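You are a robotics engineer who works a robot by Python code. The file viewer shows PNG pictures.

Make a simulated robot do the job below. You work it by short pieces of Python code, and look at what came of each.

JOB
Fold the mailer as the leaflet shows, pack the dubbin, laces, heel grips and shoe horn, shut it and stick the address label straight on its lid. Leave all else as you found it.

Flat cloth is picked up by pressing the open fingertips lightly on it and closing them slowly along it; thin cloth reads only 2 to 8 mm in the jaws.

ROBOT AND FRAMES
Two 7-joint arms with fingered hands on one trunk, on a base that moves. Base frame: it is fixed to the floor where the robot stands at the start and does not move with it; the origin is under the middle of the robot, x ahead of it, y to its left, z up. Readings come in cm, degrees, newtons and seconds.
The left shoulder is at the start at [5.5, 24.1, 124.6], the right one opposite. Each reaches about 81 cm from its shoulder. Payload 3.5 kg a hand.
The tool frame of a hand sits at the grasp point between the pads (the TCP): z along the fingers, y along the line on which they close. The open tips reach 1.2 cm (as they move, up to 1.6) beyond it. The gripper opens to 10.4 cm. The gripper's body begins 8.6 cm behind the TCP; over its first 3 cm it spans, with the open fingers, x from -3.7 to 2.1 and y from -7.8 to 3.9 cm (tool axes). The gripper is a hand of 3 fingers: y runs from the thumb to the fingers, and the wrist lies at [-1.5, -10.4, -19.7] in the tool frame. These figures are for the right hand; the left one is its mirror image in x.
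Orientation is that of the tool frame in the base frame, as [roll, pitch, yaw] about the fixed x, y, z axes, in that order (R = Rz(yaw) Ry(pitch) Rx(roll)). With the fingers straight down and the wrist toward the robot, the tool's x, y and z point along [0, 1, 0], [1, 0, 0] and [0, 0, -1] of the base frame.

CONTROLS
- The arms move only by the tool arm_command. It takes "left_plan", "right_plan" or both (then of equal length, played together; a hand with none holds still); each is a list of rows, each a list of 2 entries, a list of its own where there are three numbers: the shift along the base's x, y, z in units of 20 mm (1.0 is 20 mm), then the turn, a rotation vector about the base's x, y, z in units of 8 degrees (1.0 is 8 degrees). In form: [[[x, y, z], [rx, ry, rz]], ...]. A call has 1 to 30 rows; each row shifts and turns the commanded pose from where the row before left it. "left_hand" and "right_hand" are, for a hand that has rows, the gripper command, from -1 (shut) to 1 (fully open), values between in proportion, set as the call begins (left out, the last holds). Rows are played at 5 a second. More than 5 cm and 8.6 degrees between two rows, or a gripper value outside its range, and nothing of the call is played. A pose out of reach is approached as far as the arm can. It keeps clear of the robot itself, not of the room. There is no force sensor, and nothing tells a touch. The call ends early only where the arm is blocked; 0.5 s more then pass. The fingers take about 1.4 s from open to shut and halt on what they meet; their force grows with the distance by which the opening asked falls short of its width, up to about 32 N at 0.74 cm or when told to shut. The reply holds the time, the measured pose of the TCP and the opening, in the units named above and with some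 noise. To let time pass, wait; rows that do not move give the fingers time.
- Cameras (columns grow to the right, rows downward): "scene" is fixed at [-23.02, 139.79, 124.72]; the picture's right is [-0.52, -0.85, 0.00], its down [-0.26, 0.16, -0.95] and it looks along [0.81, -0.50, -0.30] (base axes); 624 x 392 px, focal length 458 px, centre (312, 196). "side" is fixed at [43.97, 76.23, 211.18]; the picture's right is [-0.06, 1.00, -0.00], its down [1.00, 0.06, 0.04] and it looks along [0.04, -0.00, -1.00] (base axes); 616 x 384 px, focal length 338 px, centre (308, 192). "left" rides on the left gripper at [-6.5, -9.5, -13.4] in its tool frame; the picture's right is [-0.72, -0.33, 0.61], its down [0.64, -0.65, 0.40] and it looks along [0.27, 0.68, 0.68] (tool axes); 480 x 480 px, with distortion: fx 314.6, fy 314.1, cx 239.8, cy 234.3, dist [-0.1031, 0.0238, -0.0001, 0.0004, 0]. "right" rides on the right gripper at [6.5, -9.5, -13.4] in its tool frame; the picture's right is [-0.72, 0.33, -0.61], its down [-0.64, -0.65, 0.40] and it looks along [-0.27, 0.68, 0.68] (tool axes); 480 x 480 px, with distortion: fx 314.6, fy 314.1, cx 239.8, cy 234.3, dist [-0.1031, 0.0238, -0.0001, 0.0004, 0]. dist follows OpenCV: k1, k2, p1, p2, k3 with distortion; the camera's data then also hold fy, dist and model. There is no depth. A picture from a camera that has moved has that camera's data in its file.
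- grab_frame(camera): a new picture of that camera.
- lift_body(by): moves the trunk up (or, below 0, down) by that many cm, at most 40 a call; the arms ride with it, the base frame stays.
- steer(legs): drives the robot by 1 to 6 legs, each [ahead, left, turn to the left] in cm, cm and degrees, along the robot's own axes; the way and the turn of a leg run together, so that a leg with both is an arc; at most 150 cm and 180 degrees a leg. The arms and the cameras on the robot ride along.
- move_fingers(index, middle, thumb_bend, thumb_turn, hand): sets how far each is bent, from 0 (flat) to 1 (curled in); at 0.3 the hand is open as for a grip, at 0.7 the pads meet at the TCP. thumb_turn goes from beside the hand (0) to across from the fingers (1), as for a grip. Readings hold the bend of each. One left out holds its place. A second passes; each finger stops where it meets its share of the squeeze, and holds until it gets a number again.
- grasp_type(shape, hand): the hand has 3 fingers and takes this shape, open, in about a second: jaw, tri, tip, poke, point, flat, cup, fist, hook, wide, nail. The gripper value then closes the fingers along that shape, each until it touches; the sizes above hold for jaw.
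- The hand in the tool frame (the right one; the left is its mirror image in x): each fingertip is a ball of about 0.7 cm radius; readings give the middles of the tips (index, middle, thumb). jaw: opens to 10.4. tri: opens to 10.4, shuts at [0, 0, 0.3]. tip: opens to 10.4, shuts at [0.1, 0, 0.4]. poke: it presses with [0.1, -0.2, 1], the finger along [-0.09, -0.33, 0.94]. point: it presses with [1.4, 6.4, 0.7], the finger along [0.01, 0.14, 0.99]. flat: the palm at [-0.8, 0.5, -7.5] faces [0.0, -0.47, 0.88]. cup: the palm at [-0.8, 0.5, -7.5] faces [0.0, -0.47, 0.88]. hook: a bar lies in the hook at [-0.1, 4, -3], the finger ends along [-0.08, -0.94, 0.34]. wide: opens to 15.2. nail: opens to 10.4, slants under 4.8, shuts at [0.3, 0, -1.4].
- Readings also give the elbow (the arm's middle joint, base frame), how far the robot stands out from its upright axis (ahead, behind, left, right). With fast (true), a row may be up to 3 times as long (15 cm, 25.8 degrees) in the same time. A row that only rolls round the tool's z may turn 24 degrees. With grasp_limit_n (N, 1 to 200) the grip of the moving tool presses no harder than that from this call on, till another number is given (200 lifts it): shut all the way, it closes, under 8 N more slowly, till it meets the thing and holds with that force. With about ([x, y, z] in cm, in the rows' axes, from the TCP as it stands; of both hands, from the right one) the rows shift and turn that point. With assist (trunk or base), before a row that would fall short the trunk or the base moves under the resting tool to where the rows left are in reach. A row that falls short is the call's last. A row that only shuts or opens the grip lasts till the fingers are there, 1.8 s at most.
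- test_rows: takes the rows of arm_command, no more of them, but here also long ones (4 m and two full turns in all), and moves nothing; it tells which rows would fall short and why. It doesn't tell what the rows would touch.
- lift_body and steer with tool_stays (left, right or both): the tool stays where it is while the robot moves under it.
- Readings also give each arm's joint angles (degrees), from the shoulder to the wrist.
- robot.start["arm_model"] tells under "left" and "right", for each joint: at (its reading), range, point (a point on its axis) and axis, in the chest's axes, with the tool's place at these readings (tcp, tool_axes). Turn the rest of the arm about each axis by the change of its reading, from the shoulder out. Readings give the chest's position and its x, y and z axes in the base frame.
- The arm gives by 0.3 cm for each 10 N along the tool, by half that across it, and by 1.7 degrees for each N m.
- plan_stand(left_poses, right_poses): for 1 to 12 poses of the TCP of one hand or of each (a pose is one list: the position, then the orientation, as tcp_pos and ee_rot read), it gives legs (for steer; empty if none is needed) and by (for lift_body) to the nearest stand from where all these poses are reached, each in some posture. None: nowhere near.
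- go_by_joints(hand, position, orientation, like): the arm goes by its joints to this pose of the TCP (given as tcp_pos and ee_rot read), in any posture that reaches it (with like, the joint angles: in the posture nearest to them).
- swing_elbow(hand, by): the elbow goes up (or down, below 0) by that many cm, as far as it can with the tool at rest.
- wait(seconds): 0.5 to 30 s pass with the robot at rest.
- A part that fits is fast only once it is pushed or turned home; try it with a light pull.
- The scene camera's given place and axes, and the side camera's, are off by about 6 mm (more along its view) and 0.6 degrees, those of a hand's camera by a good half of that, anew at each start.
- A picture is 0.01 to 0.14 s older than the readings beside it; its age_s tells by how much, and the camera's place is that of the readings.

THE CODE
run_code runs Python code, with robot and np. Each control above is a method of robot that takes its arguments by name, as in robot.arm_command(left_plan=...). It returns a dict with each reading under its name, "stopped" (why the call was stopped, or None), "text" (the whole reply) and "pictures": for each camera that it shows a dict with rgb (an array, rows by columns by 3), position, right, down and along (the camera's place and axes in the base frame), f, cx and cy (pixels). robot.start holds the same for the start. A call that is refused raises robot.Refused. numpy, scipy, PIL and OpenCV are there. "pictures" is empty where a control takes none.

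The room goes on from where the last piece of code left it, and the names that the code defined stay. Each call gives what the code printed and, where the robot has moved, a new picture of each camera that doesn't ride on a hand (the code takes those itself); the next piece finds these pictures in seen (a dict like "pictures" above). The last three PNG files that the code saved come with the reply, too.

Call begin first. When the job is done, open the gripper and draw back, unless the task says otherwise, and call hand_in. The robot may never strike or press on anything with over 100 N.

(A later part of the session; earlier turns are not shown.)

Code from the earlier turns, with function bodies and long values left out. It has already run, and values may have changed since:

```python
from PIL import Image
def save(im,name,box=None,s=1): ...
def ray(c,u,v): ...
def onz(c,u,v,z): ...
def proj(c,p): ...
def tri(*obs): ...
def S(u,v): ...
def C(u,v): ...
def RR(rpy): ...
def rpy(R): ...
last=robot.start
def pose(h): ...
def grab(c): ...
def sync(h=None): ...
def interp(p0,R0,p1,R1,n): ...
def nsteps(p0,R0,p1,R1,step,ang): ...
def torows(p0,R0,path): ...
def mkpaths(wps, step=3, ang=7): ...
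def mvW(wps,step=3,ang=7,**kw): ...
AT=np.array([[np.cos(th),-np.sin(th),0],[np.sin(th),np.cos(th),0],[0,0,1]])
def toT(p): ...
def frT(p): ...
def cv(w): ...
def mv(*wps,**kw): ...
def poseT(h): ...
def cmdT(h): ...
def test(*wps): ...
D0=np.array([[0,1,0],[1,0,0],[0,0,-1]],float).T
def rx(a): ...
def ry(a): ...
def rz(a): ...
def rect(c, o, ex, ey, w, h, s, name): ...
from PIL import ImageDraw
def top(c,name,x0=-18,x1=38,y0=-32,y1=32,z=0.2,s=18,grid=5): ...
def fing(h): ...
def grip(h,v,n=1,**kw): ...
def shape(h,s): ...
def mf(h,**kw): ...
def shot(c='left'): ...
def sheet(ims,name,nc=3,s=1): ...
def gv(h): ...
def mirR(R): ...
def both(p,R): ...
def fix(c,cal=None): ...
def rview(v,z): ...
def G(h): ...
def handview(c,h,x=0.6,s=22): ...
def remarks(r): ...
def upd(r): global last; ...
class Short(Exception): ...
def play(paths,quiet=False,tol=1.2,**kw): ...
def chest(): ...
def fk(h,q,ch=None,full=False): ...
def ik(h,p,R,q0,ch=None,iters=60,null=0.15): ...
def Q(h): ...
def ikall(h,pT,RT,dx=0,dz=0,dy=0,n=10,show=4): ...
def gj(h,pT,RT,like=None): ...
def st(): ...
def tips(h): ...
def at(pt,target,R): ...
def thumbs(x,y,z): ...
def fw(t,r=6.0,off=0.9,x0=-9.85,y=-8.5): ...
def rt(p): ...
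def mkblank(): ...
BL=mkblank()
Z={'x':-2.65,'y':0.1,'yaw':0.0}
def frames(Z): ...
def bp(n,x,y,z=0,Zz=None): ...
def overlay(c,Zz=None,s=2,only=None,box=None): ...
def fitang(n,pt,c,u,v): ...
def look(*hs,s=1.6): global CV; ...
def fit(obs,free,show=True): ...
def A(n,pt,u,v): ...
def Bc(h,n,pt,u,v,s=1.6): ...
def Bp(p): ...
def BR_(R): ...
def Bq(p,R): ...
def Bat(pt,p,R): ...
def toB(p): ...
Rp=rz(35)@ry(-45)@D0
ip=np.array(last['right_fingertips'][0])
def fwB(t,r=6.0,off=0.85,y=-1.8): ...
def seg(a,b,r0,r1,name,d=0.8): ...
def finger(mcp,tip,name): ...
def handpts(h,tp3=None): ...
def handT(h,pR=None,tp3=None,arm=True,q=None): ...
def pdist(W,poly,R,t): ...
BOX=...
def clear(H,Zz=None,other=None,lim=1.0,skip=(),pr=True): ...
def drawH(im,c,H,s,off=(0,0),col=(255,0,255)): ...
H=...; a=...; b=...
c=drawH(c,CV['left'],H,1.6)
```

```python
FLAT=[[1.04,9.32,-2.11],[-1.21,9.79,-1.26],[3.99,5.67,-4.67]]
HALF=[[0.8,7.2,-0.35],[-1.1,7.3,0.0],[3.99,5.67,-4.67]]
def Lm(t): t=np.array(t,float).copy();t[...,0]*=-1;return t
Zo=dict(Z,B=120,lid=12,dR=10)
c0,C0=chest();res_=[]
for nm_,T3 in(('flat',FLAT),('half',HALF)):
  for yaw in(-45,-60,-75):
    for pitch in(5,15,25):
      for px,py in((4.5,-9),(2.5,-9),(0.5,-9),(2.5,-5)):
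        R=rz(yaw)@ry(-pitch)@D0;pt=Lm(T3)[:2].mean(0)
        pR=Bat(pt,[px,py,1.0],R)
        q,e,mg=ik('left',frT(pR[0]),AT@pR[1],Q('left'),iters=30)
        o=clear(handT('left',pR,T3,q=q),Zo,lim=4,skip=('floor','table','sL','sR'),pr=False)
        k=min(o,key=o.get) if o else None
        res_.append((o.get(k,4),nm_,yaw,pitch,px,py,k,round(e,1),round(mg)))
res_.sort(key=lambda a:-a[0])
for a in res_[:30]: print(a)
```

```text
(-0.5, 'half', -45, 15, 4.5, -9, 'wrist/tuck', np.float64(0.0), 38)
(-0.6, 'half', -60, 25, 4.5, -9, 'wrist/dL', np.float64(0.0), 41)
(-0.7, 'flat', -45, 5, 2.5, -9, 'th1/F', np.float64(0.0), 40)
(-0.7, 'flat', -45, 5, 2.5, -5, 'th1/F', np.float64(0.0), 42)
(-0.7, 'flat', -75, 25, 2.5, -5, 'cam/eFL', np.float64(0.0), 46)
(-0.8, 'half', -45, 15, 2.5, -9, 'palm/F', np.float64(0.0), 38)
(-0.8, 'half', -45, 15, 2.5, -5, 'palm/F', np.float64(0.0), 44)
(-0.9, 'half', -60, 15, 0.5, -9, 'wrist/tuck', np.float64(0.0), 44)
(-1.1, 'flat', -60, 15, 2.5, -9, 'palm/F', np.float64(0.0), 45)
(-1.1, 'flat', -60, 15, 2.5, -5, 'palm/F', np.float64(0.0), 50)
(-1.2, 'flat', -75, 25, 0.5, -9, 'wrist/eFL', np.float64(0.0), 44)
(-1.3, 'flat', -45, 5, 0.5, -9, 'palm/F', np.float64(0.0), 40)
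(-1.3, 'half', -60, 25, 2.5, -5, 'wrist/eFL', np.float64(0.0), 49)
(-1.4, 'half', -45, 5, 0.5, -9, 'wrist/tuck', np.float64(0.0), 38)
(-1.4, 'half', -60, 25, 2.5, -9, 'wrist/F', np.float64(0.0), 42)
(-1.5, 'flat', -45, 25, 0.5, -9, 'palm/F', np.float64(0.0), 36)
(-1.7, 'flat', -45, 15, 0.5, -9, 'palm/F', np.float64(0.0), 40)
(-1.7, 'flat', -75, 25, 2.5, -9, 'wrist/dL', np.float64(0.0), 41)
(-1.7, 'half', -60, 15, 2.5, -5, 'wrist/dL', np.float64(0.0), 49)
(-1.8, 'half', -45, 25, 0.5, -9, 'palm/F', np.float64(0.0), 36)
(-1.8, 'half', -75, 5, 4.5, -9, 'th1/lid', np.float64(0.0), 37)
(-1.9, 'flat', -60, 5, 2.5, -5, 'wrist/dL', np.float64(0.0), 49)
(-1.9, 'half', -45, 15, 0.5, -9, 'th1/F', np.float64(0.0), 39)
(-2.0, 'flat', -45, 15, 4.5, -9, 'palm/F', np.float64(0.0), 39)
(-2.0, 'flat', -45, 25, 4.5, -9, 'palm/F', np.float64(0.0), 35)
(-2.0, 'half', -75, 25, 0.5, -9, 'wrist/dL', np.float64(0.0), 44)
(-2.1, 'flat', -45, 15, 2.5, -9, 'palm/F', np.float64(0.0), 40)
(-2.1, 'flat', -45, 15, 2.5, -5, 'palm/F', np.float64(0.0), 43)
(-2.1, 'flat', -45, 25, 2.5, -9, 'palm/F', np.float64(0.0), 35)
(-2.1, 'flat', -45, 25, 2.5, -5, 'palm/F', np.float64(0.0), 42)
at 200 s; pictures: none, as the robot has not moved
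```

```python
JAW=[[0.55,5.84,0.25],[-1.1,5.86,0.38],[0.01,-5.93,0.17]]
SIDE=[[0.55,5.84,0.25],[-1.1,5.86,0.38],[10.4,-3.6,-6.6]]
def Rsc(s=15,yaw=0,t=0): return ry(-t)@rz(yaw)@rx(90-s)@rz(-90)@D0
def bw(t,r,y,off):
    t=np.radians(t);return np.array([7.15+r*np.cos(t)+off*np.sin(t),y,0.05+r*np.sin(t)-off*np.cos(t)])
ipt=np.array([-0.3,5.85,0.3])
for dx,dz in((8,-3),(10,-6)):
  print(dx,dz)
  for yaw in(0,-35):
    pR=Bat(ipt,[19,-16.5,1],Rsc(15,yaw));print(' yaw',yaw);ikall('right',*pR,dx=dx,dz=dz,n=12,show=3)
  for t in (45,90,120):
    pR=Bat(ipt,bw(t,8.7,-10,0.9),Rsc(0,0,t));print(' t',t);ikall('right',*pR,dx=dx,dz=dz,n=12,show=2)
    clear(handT('right',pR,JAW,arm=False),dict(Z,B=t))
```

```text
8 -3
 yaw 0
   right [  81.   13.  -67.   11.  -75.   85. -103.] margin 9 elbow [ -8. -26.  29.]
   right [ 78.   6.  24.  11.  16. -92.  72.] margin 9 elbow [ -8. -26.  29.]
   right [ 81.  13. -70.  11. 108. -85.  76.] margin 9 elbow [ -8. -26.  29.]
 yaw -35
   right [ 72.  41. -76.  74. -84.  50. -38.] margin 64 elbow [-14. -39.  26.]
   right [  58.   35.  -49.   74. -101.   64.  -39.] margin 51 elbow [-16. -37.  21.]
   right [ 46.  16. -12.  74.  51. -86. 130.] margin 29 elbow [-17. -29.  15.]
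 t 45
   right [ 40.  44. -42.  89. 105. -45.  67.] margin 55 elbow [-23. -41.  18.]
   right [  36.   40.  -36.   89.  -80.   50. -112.] margin 55 elbow [-23. -40.  16.]
    {'idx1/dR': -0.7, 'idx2/dR': -0.6, 'mid2/dR': -0.5, 'mid1/eBR': -0.3, 'midT/dR': -0.3, 'mid2/eBR': -0.2, 'idxT/dR': -0.2, 'mid1/dR': -0.1, 'mid2/B': -0.0, 'midT/B': -0.0, 'idxT/lid': 0.0, 'midT/lid': 0.0, 'midT/eBR': 0.2, 'mid2/lid': 0.6, 'idx2/lid': 0.8}
 t 90
   right [ 47.  58. -81.  98.  33.  31. 111.] margin 46 elbow [-25. -46.  22.]
   right [ 30.  55. -57.  98.   6.  28. 132.] margin 40 elbow [-28. -45.  19.]
    {'wrist/tray': -1.0, 'idx1/dR': -0.7, 'idx2/dR': -0.6, 'mid2/dR': -0.5, 'mid1/eBR': -0.3, 'midT/dR': -0.3, 'mid2/eBR': -0.2, 'idxT/dR': -0.2, 'mid1/dR': -0.1, 'mid2/B': -0.0, 'midT/B': -0.0, 'idxT/lid': 0.0, 'midT/lid': 0.0, 'midT/eBR': 0.2, 'mid2/lid': 0.6, 'idx2/lid': 0.8}
 t 120
   right [ 16.  41. -42.  81.  -3.  55. 106.] margin 60 elbow [-31. -40.  13.]
   right [ 25.  46. -58.  81.  13.  56.  95.] margin 59 elbow [-29. -41.  15.]
    {'wrist/table': -4.6, 'wrist/tray': -3.5, 'wrist/iR': -2.7, 'palm/iR': -1.3, 'palm/table': -1.1, 'th2/eFR': -1.0, 'thT/eFR': -0.8, 'idx1/dR': -0.7, 'thT/F': -0.6, 'idx2/dR': -0.6, 'mid2/dR': -0.5, 'mid1/eBR': -0.3, 'midT/dR': -0.3, 'mid2/eBR': -0.2, 'idxT/dR': -0.2, 'th2/F': -0.1, 'mid1/dR': -0.1, 'mid2/B': -0.0, 'midT/B': -0.0, 'idxT/lid': 0.0, 'midT/lid': 0.0, 'midT/eBR': 0.2, 'th1/eFR': 0.3, 'palm/pR': 0.5, 'mid2/lid': 0.6, 'idx2/lid': 0.8}
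10 -6
 yaw 0
   right [ 77.  28. -65.  44. -75.  83. -86.] margin 32 elbow [ -9. -33.  24.]
   right [ 71.  24. -47.  44.  90. -89.  95.] margin 26 elbow [ -9. -32.  22.]
 yaw -35
   right [ 69.  44. -68.  83. -91.  56. -31.] margin 59 elbow [-14. -41.  23.]
   right [ 88.  46. -97.  83. -74.  42. -34.] margin 50 elbow [-13. -41.  29.]
   right [  53.   35.  -38.   83. -108.   73.  -34.] margin 42 elbow [-15. -37.  17.]
 t 45
   right [ 26.  27. -11.  98.  82. -69.  76.] margin 46 elbow [-24. -35.   8.]
   right [ 40.  49. -42.  98. 104. -44.  74.] margin 46 elbow [-22. -43.  16.]
    {'idx1/dR': -0.7, 'idx2/dR': -0.6, 'mid2/dR': -0.5, 'mid1/eBR': -0.3, 'midT/dR': -0.3, 'mid2/eBR': -0.2, 'idxT/dR': -0.2, 'mid1/dR': -0.1, 'mid2/B': -0.0, 'midT/B': -0.0, 'idxT/lid': 0.0, 'midT/lid': 0.0, 'midT/eBR': 0.2, 'mid2/lid': 0.6, 'idx2/lid': 0.8}
 t 90
   right [  2.  29.  -7. 107. 111. -45.  11.] margin 37 elbow [-34. -36.   6.]
   right [ 46.  64. -78. 107.  36.  27. 109.] margin 37 elbow [-25. -47.  21.]
    {'wrist/tray': -1.0, 'idx1/dR': -0.7, 'idx2/dR': -0.6, 'mid2/dR': -0.5, 'mid1/eBR': -0.3, 'midT/dR': -0.3, 'mid2/eBR': -0.2, 'idxT/dR': -0.2, 'mid1/dR': -0.1, 'mid2/B': -0.0, 'midT/B': -0.0, 'idxT/lid': 0.0, 'midT/lid': 0.0, 'midT/eBR': 0.2, 'mid2/lid': 0.6, 'idx2/lid': 0.8}
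 t 120
   right [  9.  43. -34.  93.  -7.  50. 110.] margin 51 elbow [-32. -41.  10.]
   right [ 21.  52. -55.  93.  15.  51.  93.] margin 51 elbow [-29. -44.  13.]
    {'wrist/table': -4.6, 'wrist/tray': -3.5, 'wrist/iR': -2.7, 'palm/iR': -1.3, 'palm/table': -1.1, 'th2/eFR': -1.0, 'thT/eFR': -0.8, 'idx1/dR': -0.7, 'thT/F': -0.6, 'idx2/dR': -0.6, 'mid2/dR': -0.5, 'mid1/eBR': -0.3, 'midT/dR': -0.3, 'mid2/eBR': -0.2, 'idxT/dR': -0.2, 'th2/F': -0.1, 'mid1/dR': -0.1, 'mid2/B': -0.0, 'midT/B': -0.0, 'idxT/lid': 0.0, 'midT/lid': 0.0, 'midT/eBR': 0.2, 'th1/eFR': 0.3, 'palm/pR': 0.5, 'mid2/lid': 0.6, 'idx2/lid': 0.8}
at 200 s; pictures: none, as the robot has not moved
```

```python
mv({'left':(cmdT('left')[0]+[1,0,3],None),'right':([-17,-10,4],None)},{'left':([0,2,14],rz(-60)@D0),'right':([-14,-20,10],rz(45)@ry(-30)@D0)},{'right':([-2,-26,14],rz(30)@ry(-10)@D0)})
upd(robot.steer(legs=[[8,0,0]]));sync();st()
shape('left','flat');upd(robot.wait(seconds=0.5));mf('left',index=0.2,middle=0.2);print(fing('left'))
shape('right','jaw');upd(robot.wait(seconds=1));print(fing('right'))
Rh=rz(-48)@ry(-8)@D0
lp=np.array(last['left_fingertips'])[:2].mean(0)
clear(handT('left',Bat(lp,[4.3,-8,1],Rh)))
test({'left':Bat(lp,[4.3,-8,8],Rh)},{'left':Bat(lp,[4.3,-8,1],Rh)})
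look()
```

```text
left at [-0.05  2.06 13.73] err [-0.05  0.06 -0.27] ang 0.1 w 9.89 t 205.9
right at [ -2.09 -25.83  13.91] err [-0.09  0.17 -0.09] ang 0.1 w 9.6 t 205.9
base [10.86, 76.26, 3.4] chest [-39.24   2.56  39.23] [-30.7, 44.7]
left [ 8.05  2.17 13.76] [ 84.1  24.1 -82.8  92.4  73.1 -55.7   8.8] elbow [-9.7  36.75 33.14]
right [  5.85 -25.74  13.81] [ 44.8  72.  -44.8 117.4  65.4 -45.3  13.4] elbow [-28.84 -49.55  31.36]
('fingers', 4.27, [0.19, 0.19, 0.33, 0.07], [[-0.7, 7.3, -0.43], [1.07, 7.86, 0.01], [-4.22, 5.62, -4.76]])
('jaw', 10.22, [0.3, 0.3, 0.3, 0.97], [[0.62, 5.81, 0.29], [-1.09, 5.89, 0.37], [0.19, -6.02, 0.18]])
    {'midT/floor': -0.1, 'midT/table': 0.1, 'idxT/floor': 0.2, 'idxT/table': 0.5}
every row is in reach
left fingertips at the last pose, as now bent (base frame): [[57.5, 68.6, 83.2], [58.9, 69.8, 82.9], [53.5, 67.3, 87.2]]
at 212 s; pictures: scene, side, a.png
```

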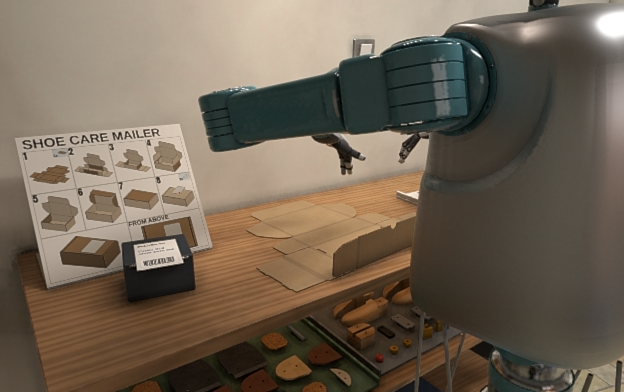

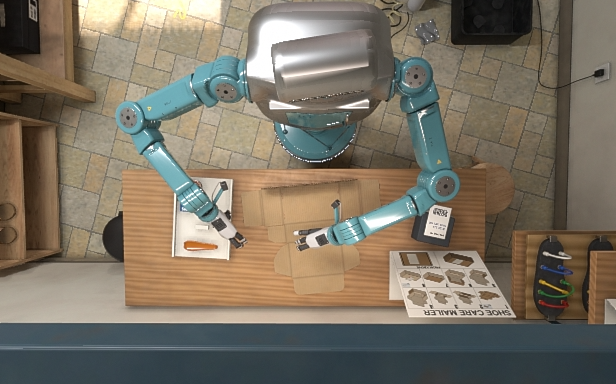

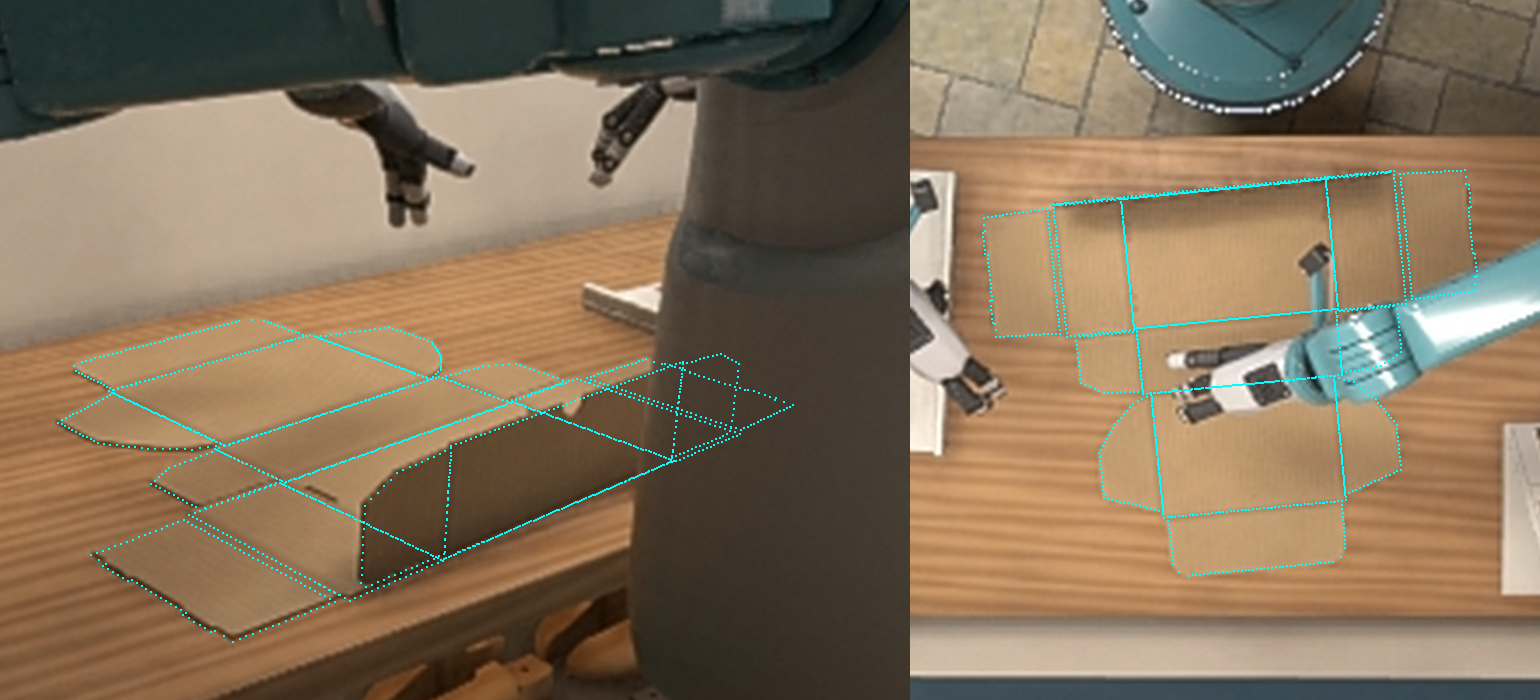

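```python
mv({'left':Bat(lp,[4.3,-8,8],Rh)},{'left':Bat(lp,[4.3,-8,1.6],Rh)})
for z in(1.0,0.5):
    mv({'left':Bat(lp,[4.3,-8,z],Rh)});print(toB(tips('left'))[:2])
Rs=Rsc(15,-34)
test({'right':Bat(ipt,[15,-21,10],Rs)},{'right':Bat(ipt,[17.6,-17.5,1],Rs)})
clear(handT('right',Bat(ipt,[17.6,-17.5,1],Rs)),other=handT('left'))
```

```text
left at [-2.51 -2.2   0.31] err [-0.31  0.17 -0.02] ang 0.1 w 4.26 t 213.9
left at [-2.47 -2.27 -0.16] err [-0.27  0.1   0.11] ang 0.4 w 4.26 t 215.2
[[ 3.24 -8.36  1.32]
 [ 4.78 -7.42  0.98]]
left at [-2.43 -2.42 -0.44] err [-0.23 -0.05  0.33] ang 1.4 w 4.26 t 215.9
[[ 3.26 -8.49  1.17]
 [ 4.91 -7.44  0.81]]
every row is in reach
right fingertips at the last pose, as now bent (base frame): [[73.7, 61.5, 83.1], [72.2, 62.3, 83.0], [74.5, 64.4, 94.5]]
    {'midT/table': 0.2, 'idxT/table': 0.3, 'idx2/table': 0.9, 'mid2/table': 1.0}
at 216 s; pictures: scene, side
```

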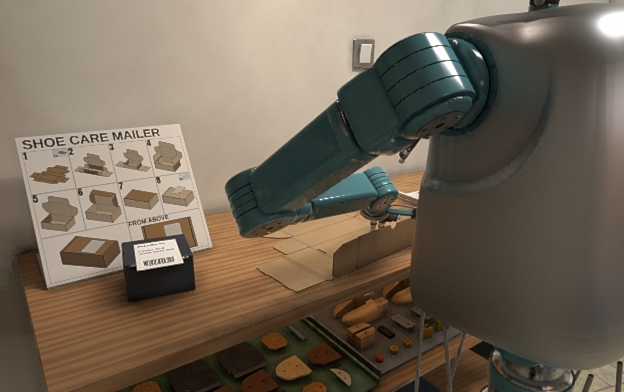

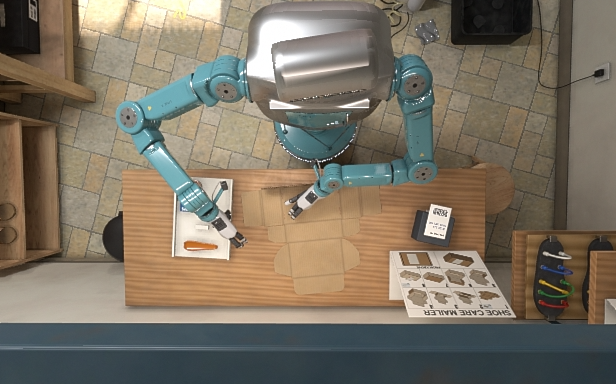

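```python
def chk(*wps,Zz=None,lim=1.0,skip=(),tp3=None):
    paths=mkpaths([cv(w) for w in wps],3,10);qs={h:Q(h) for h in paths};worst={};mg={h:999 for h in paths};me={h:0 for h in paths}
    for i in range(len(next(iter(paths.values())))):
        Hs={}
        for h in('left','right'):
            if h in paths:
                p,R=paths[h][i];qs[h],e,m=ik(h,p,R,qs[h],iters=14,null=0.1);mg[h]=min(mg[h],m);me[h]=max(me[h],e)
                Hs[h]=handT(h,(toT(p),AT.T@R),tp3,q=qs[h])
            else: Hs[h]=handT(h)
        for h in paths:
            for k,v in clear(Hs[h],Zz,Hs['left' if h=='right' else 'right'],lim,skip,False).items():
                k=h[0]+':'+k
                if v<worst.get(k,(9,))[0]: worst[k]=(v,i)
    print('chk n',i+1,dict(sorted(worst.items(),key=lambda kv:kv[1])),'margin',{h:round(mg[h]) for h in mg},'err',{h:round(me[h],1) for h in me})
w=[{'right':Bat(ipt,[14,-22,12],Rs)},{'right':Bat(ipt,[17.6,-17.5,3],Rs)}]
chk(*w);clear(handT('left'),lim=2)
mv(*w);print(Q('right'))
for z in(1.5,1.2,1.0):
    mv({'right':Bat(ipt,[17.6,-17.5,z],Rs)});print(toB(tips('right'))[:2],last['right_fingertips'])
look('left','right')
```

```text
chk n 20 {} margin {'right': 27} err {'right': np.float64(0.0)}
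    {'midT/floor': -0.1, 'midT/table': 0.1, 'idxT/floor': 0.2, 'idxT/table': 0.5, 'palm/F': 1.1, 'mid2/floor': 1.3, 'midT/B': 1.5, 'mid2/table': 1.5, 'idx2/floor': 1.7, 'idx2/table': 1.9}
right at [ 18.4  -14.25   8.96] err [0.05 0.14 0.23] ang 0.3 w 10.22 t 221.8
[ 51.2  33.2 -38.5  75.7  73.4 -69.  137.4]
right at [ 18.33 -14.26   7.39] err [-0.02  0.14  0.16] ang 0.2 w 10.22 t 222.5
[[ 18.38 -17.88   1.7 ]
 [ 16.99 -16.87   1.6 ]] [[0.62, 5.81, 0.29], [-1.09, 5.89, 0.37], [0.19, -6.02, 0.18]]
right at [ 18.33 -14.28   7.09] err [-0.02  0.12  0.16] ang 0.4 w 10.22 t 223.2
[[ 18.39 -17.9    1.4 ]
 [ 17.   -16.91   1.3 ]] [[0.62, 5.81, 0.29], [-1.09, 5.89, 0.37], [0.19, -6.02, 0.18]]
right at [ 18.29 -14.18   6.91] err [-0.06  0.21  0.18] ang 0.3 w 10.22 t 223.9
[[ 18.35 -17.81   1.22]
 [ 16.97 -16.81   1.12]] [[0.62, 5.81, 0.29], [-1.09, 5.89, 0.37], [0.19, -6.02, 0.18]]
at 224 s; pictures: scene, side, a.png, b.png
```

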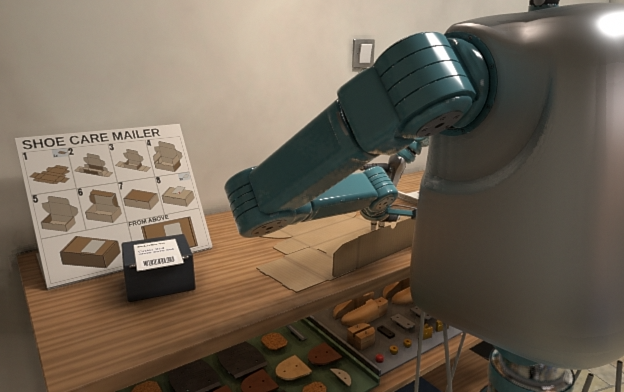

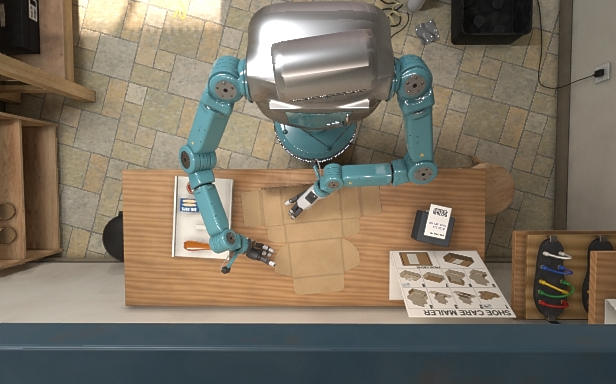

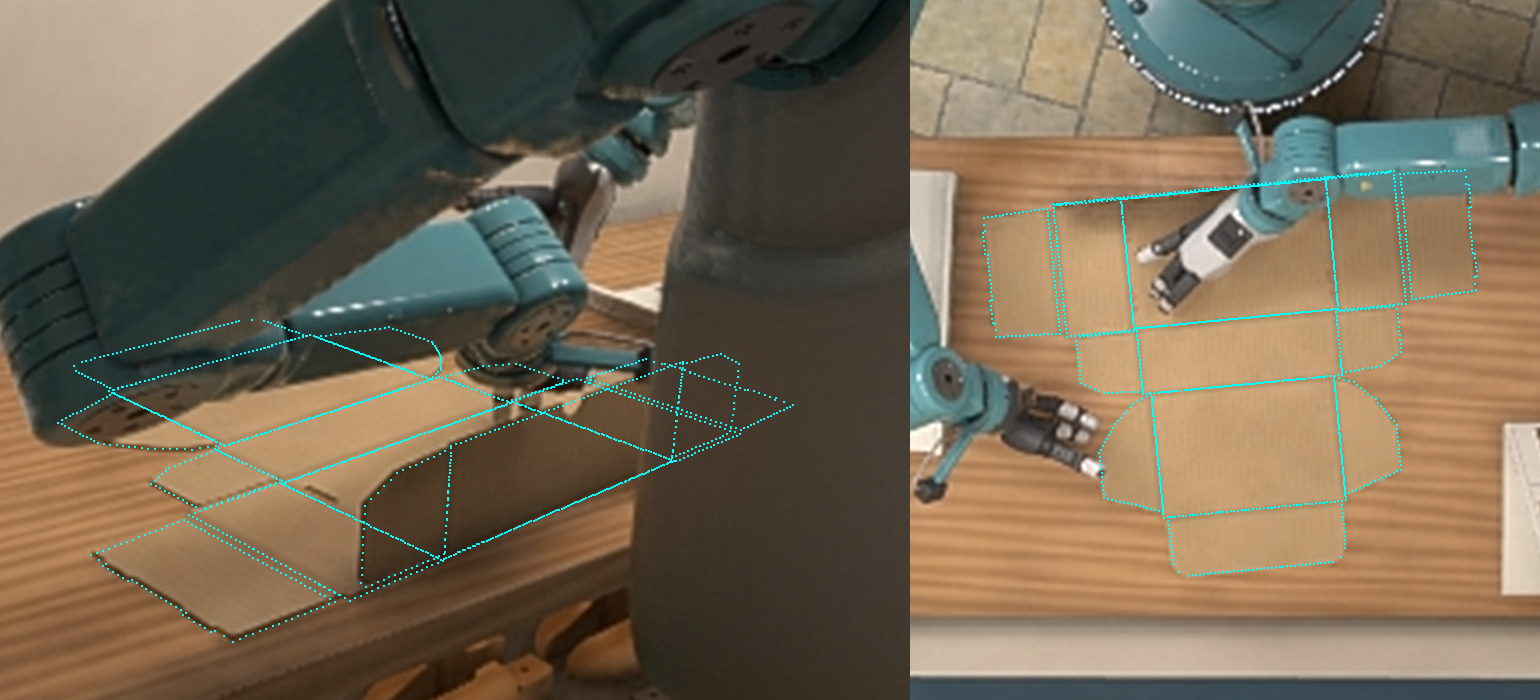

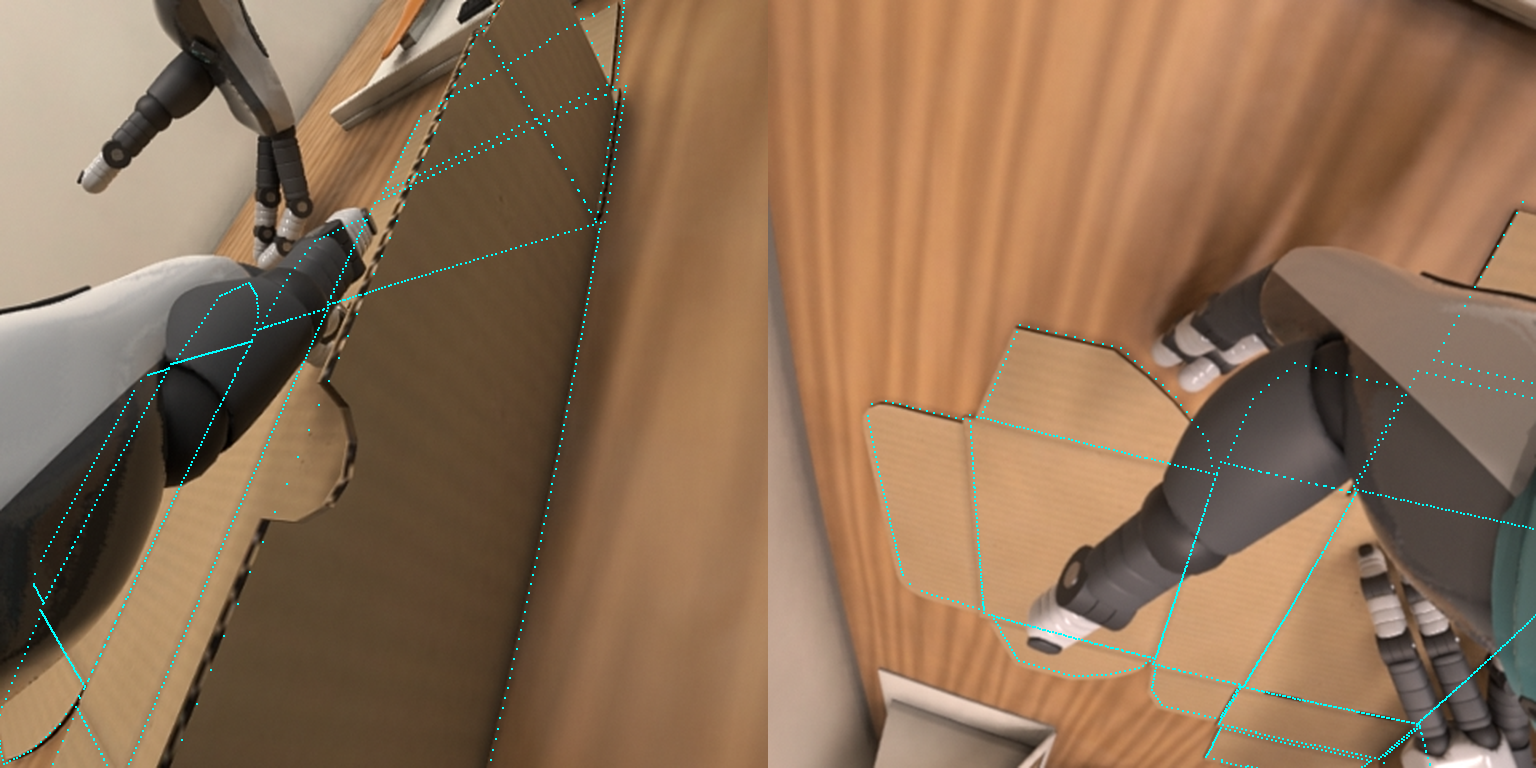

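```python
for z in(0.75,0.55):
    mv({'right':Bat(ipt,[17.6,-17.5,z],Rs)});print(toB(tips('right'))[:2],last['right_fingertips'])
dv=np.array([0.56,0.83,0]);ims=[]
for d in(1.0,1.6,2.2,2.8):
    mv({'right':Bat(ipt,np.array([17.6,-17.5,0.55])+d*dv,Rs)},step=0.3);print(toB(tips('right'))[:2],last['right_fingertips'])
    ims.append(overlay(G('right'),s=4,box=(130,130,330,290),only=['dR']))
sheet(ims,'a.png',2)
```

```text
right at [ 18.24 -14.3    6.72] err [-0.11  0.09  0.24] ang 0.3 w 10.22 t 224.6
[[ 18.29 -17.93   1.04]
 [ 16.96 -16.73   0.99]] [[0.62, 5.81, 0.29], [-1.15, 5.78, 0.54], [0.19, -6.02, 0.18]]
right at [ 18.22 -14.39   6.58] err [-0.13  0.    0.3 ] ang 0.4 w 10.07 t 225.3
[[ 18.25 -18.03   0.9 ]
 [ 16.91 -16.94   1.04]] [[0.62, 5.81, 0.29], [-1.1, 5.63, 0.41], [0.19, -6.02, 0.18]]
right at [ 18.78 -13.51   6.64] err [-0.05  0.    0.36] ang 0.7 w 10.21 t 226.6
[[ 18.87 -17.24   0.97]
 [ 17.46 -16.22   0.82]] [[0.62, 5.81, 0.29], [-1.12, 5.93, 0.39], [0.19, -6.02, 0.18]]
right at [ 19.15 -12.97   6.68] err [0.03 0.01 0.4 ] ang 0.5 w 10.16 t 227.7
[[ 19.3  -16.73   1.  ]
 [ 17.89 -15.7    0.85]] [[0.62, 5.81, 0.29], [-1.12, 5.93, 0.39], [0.19, -6.02, 0.18]]
right at [ 19.43 -12.56   6.78] err [ 0.03 -0.1   0.5 ] ang 0.7 w 10.19 t 228.8
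[[ 19.61 -16.36   1.11]
 [ 18.21 -15.34   0.96]] [[0.62, 5.81, 0.29], [-1.12, 5.93, 0.39], [0.19, -6.02, 0.18]]
right at [ 19.53 -12.     6.67] err [-0.15 -0.07  0.39] ang 0.6 w 10.2 t 229.9
[[ 19.76 -15.79   0.92]
 [ 18.38 -14.73   1.04]] [[0.6, 5.88, 0.32], [-1.14, 5.73, 0.39], [0.19, -6.02, 0.18]]
at 230 s; pictures: scene, side, a.png
```

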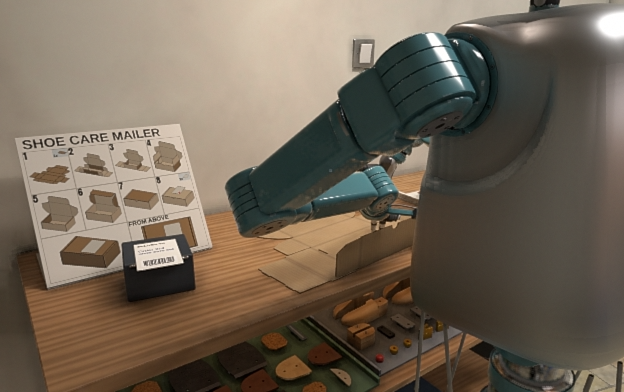

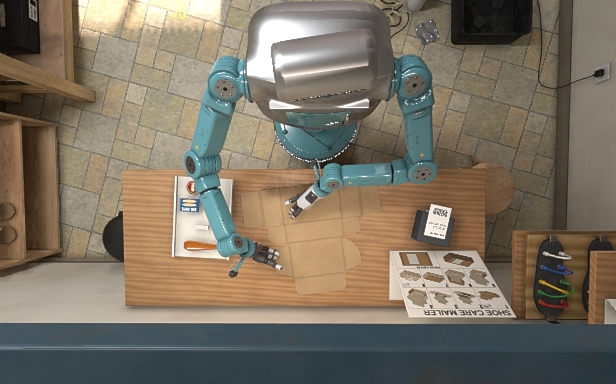

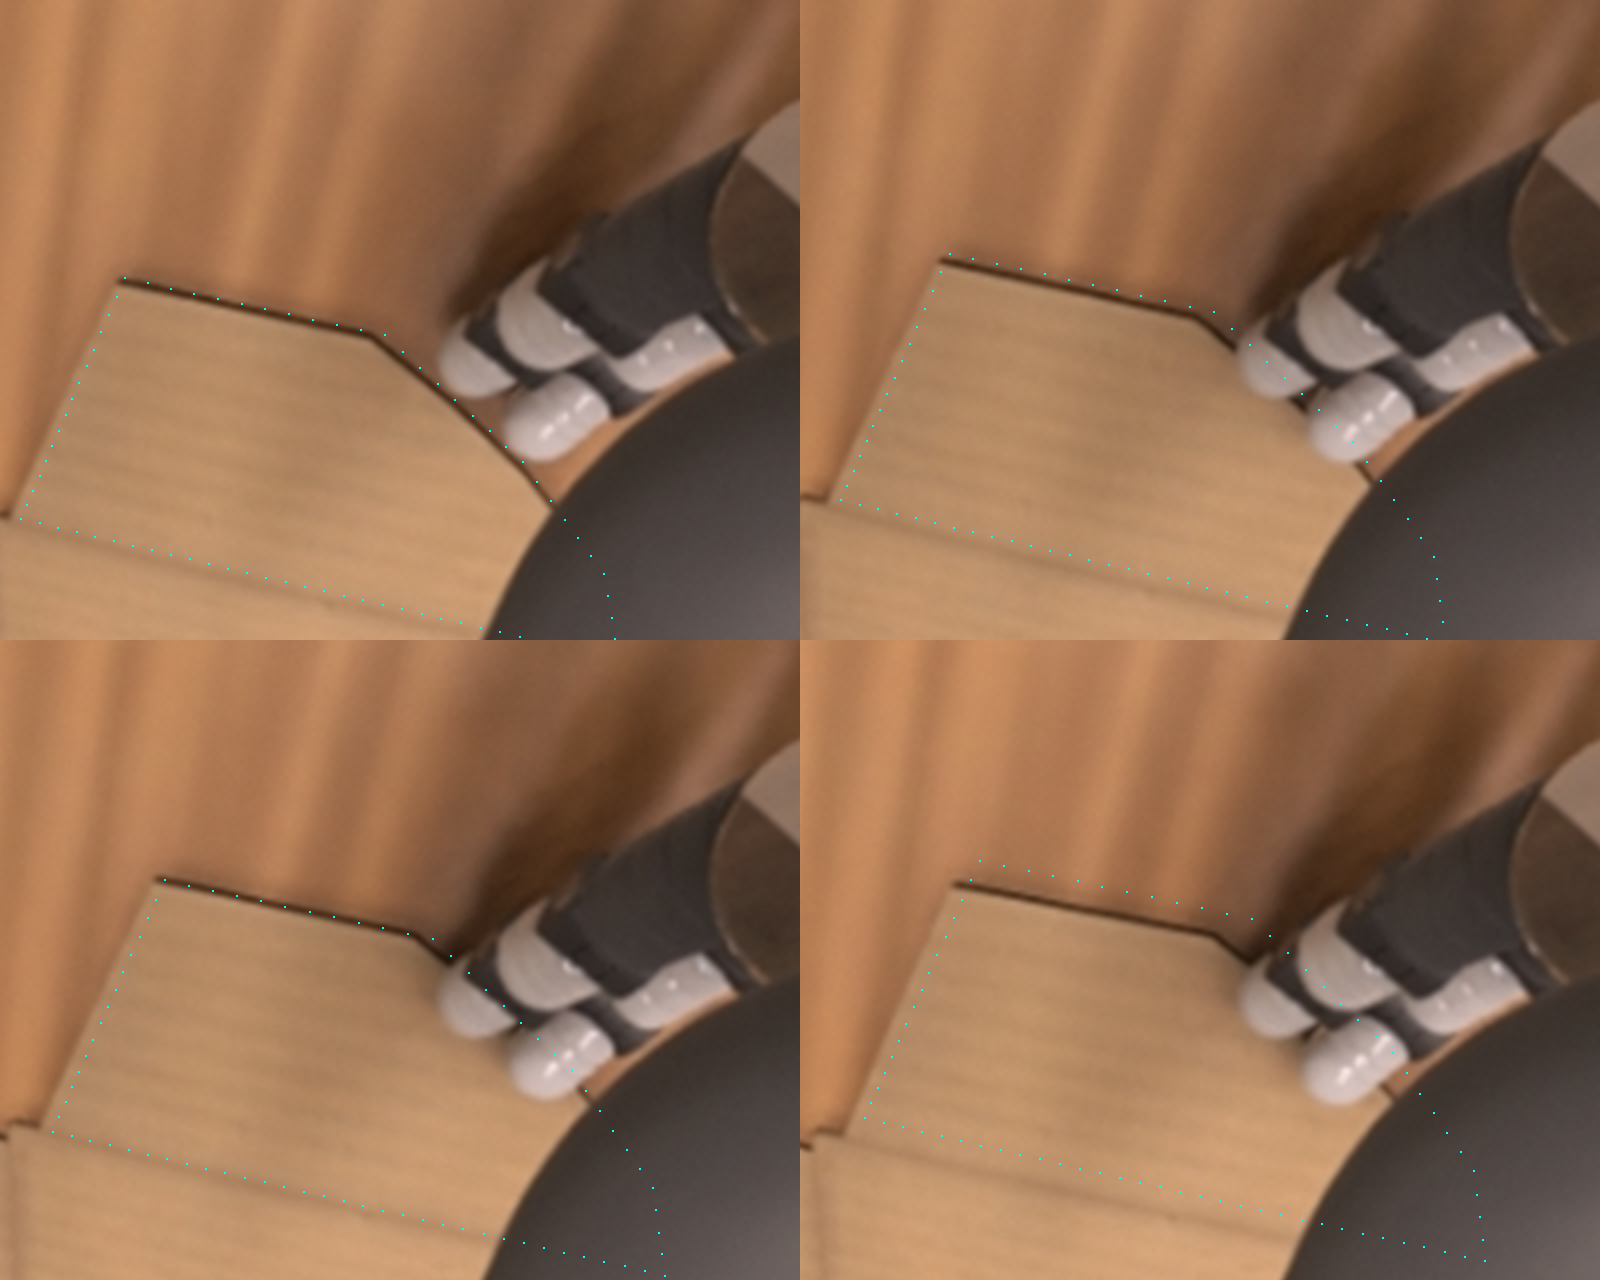

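```python
p0=np.array([17.6,-17.5,0.55])+2.8*dv
mv({'right':Bat(ipt,p0+[0,0.15,2.2],Rs)},step=0.3);print(toB(tips('right'))[:2],last['right_fingertips'])
look('left','right')
```

```text
right at [ 19.65 -11.6    8.57] err [-0.02  0.18  0.09] ang 0.4 w 10.23 t 232.2
[[ 19.95 -15.34   2.81]
 [ 18.67 -14.26   2.75]] [[0.6, 5.88, 0.32], [-1.07, 5.88, 0.5], [0.19, -6.02, 0.18]]
at 232 s; pictures: scene, side, a.png, b.png
```

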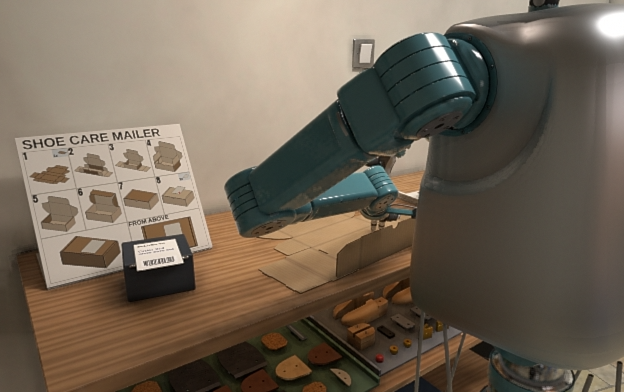

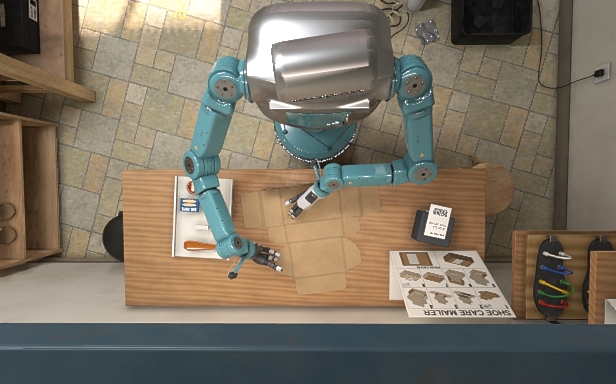

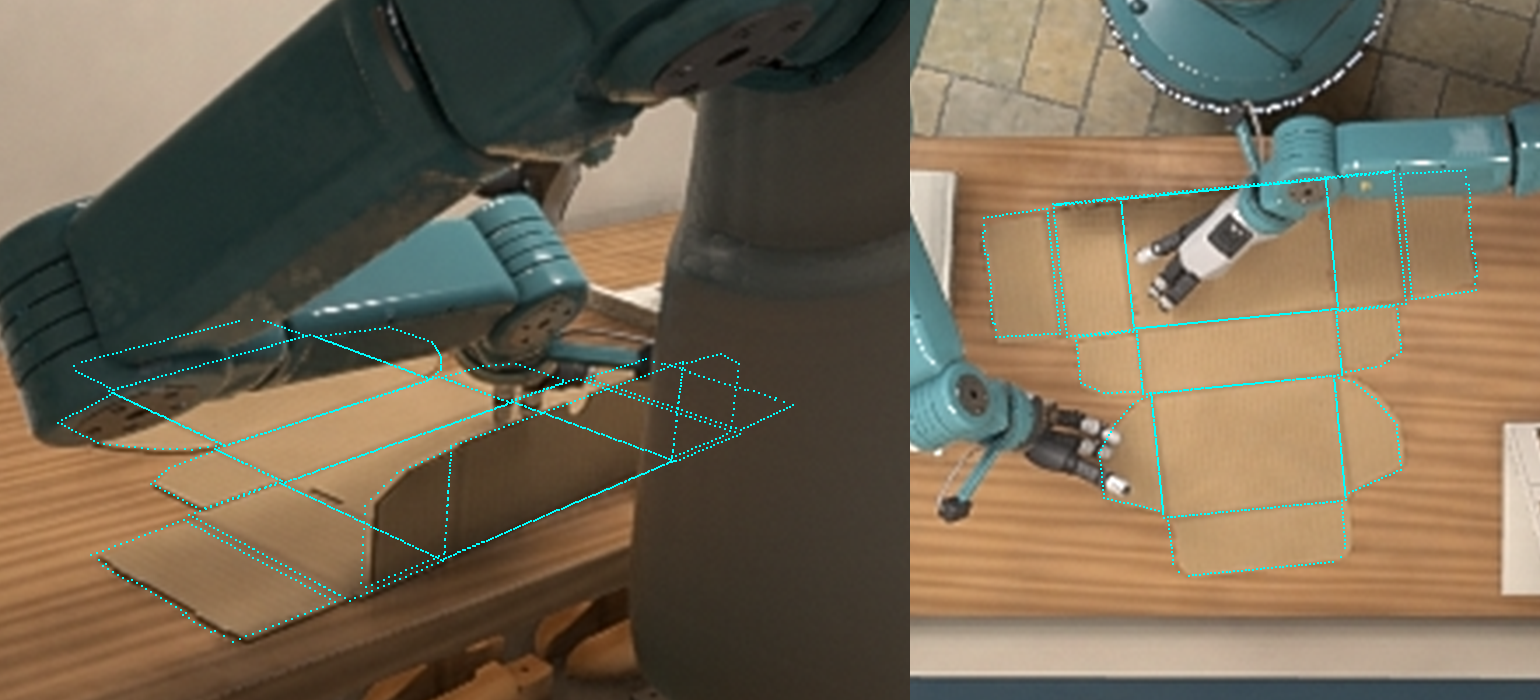

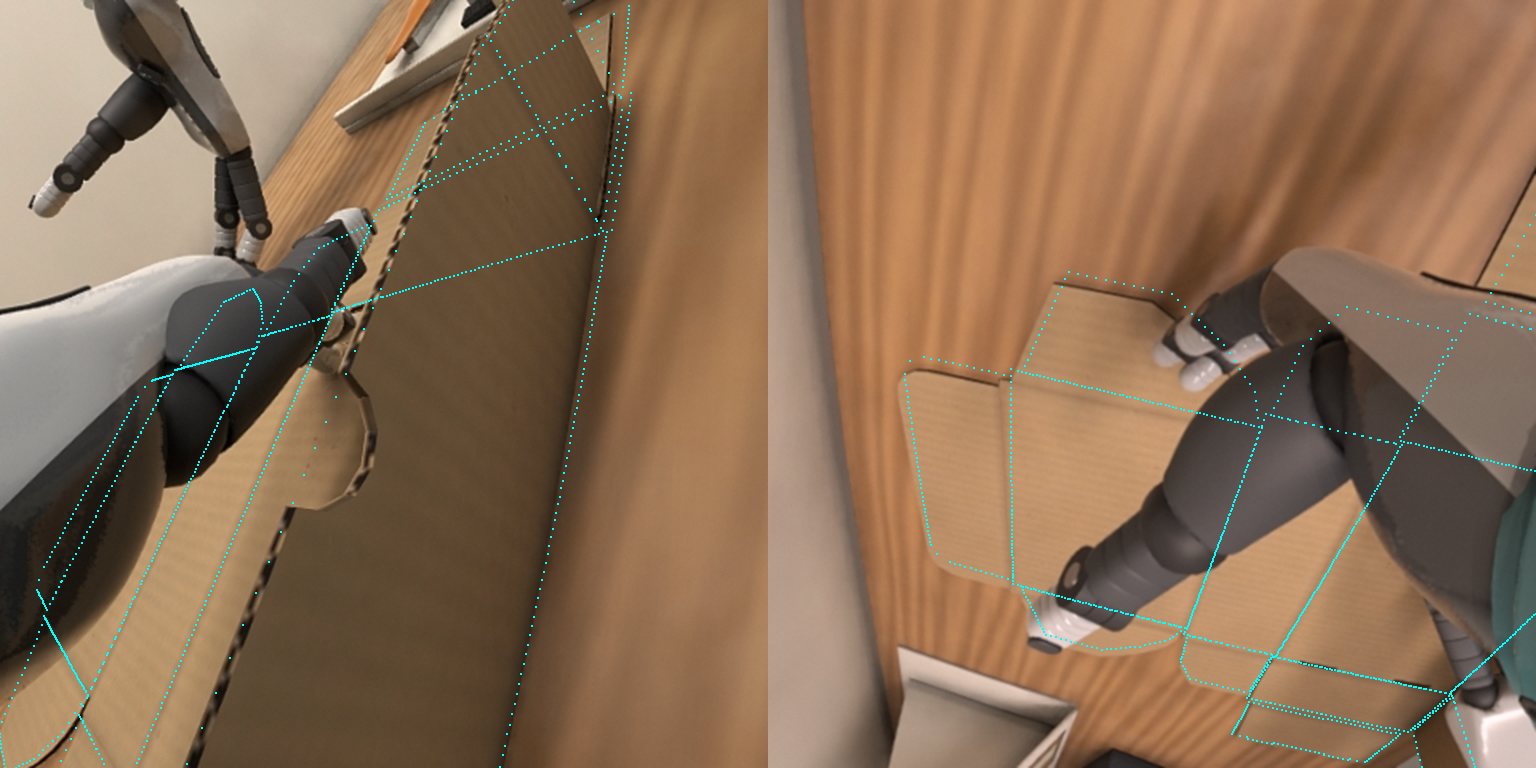

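```python
fit([A('iL',(-6.6,26.45),247,638),A('iL',(6.6,26.45),98,560),Bc('right','dR',(25.5,-16.45),1058,284),Bc('right','dR',(20.5,-16.45),1157,301),Bc('right','tuck',(28.35,-9.65),999,386),Bc('right','sR',(7.3,-11.25),1405,452)][:5]+[A('lid',(28.35,10.1),1352,494)],['x','y','yaw'])
Rs=Rsc(40,-34)
w=[{'right':Bat(ipt,[17.6,-17.5,3],Rs)}];chk(*w);mv(*w)
for z in(1.3,1.0,0.8,0.65):
    mv({'right':Bat(ipt,[17.6,-17.5,z],Rs)});print(toB(tips('right'))[:2],last['right_fingertips'])
ims=[]
for d in(1.0,1.6,2.2,2.8):
    mv({'right':Bat(ipt,np.array([17.6,-17.5,0.65])+d*dv,Rs)},step=0.3);print(toB(tips('right'))[:2],last['right_fingertips'])
    ims.append(overlay(G('right'),s=4,box=(130,130,330,290),only=['dR']))
sheet(ims,'a.png',2)
```

```text
{'x': -1.6, 'y': 0.27, 'yaw': 7.4} res [1.9 0.2 1.7 0.3 3.4 1.1]
chk n 3 {} margin {'right': 27} err {'right': np.float64(0.0)}
right at [ 19.85 -11.67   7.77] err [-0.1   0.12  0.1 ] ang 0.3 w 10.23 t 233.5
right at [ 19.87 -11.59   6.09] err [-0.09  0.2   0.12] ang 0.1 w 10.23 t 234.2
[[ 18.28 -17.8    1.39]
 [ 16.98 -16.76   1.27]] [[0.6, 5.88, 0.32], [-1.07, 5.88, 0.5], [0.19, -6.02, 0.18]]
right at [ 19.91 -11.65   5.63] err [-0.04  0.14 -0.04] ang 0.2 w 10.23 t 234.9
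[[ 18.32 -17.87   0.93]
 [ 17.01 -16.82   0.81]] [[0.6, 5.88, 0.32], [-1.07, 5.88, 0.5], [0.19, -6.02, 0.18]]
right at [ 19.88 -11.49   5.58] err [-0.07  0.3   0.11] ang 0.2 w 10.23 t 235.7
[[ 18.31 -17.71   0.88]
 [ 17.   -16.65   0.76]] [[0.6, 5.88, 0.32], [-1.07, 5.88, 0.5], [0.19, -6.02, 0.18]]
right at [ 19.91 -11.73   5.42] err [-0.05  0.06  0.1 ] ang 0.3 w 10.22 t 237.2
[[ 18.32 -17.94   0.78]
 [ 16.99 -16.9    0.6 ]] [[0.61, 5.82, 0.31], [-1.07, 5.88, 0.5], [0.19, -6.02, 0.18]]
right at [ 20.27 -10.8    5.45] err [-0.13  0.1   0.13] ang 0.5 w 10.2 t 238.5
[[ 18.8  -17.08   0.82]
 [ 17.47 -16.05   0.64]] [[0.61, 5.82, 0.31], [-1.07, 5.88, 0.5], [0.19, -6.02, 0.18]]
right at [ 20.57 -10.35   5.51] err [-0.1   0.01  0.19] ang 0.3 w 10.17 t 239.6
[[ 19.16 -16.66   0.87]
 [ 17.68 -15.83   0.87]] [[0.61, 5.82, 0.31], [-1.08, 5.91, 0.2], [0.19, -6.02, 0.18]]
right at [ 20.66 -10.02   5.54] err [-0.28 -0.2   0.22] ang 0.6 w 10.22 t 240.7
[[ 19.26 -16.36   0.92]
 [ 17.79 -15.46   0.73]] [[0.61, 5.82, 0.31], [-1.11, 6.02, 0.37], [0.19, -6.02, 0.18]]
right at [21.05 -9.44  5.45] err [-0.16 -0.15  0.13] ang 0.5 w 10.22 t 241.8
[[ 19.75 -15.83   0.82]
 [ 18.29 -14.86   0.68]] [[0.61, 5.82, 0.31], [-1.14, 5.94, 0.39], [0.19, -6.02, 0.18]]
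at 242 s; pictures: scene, side, a.png
```

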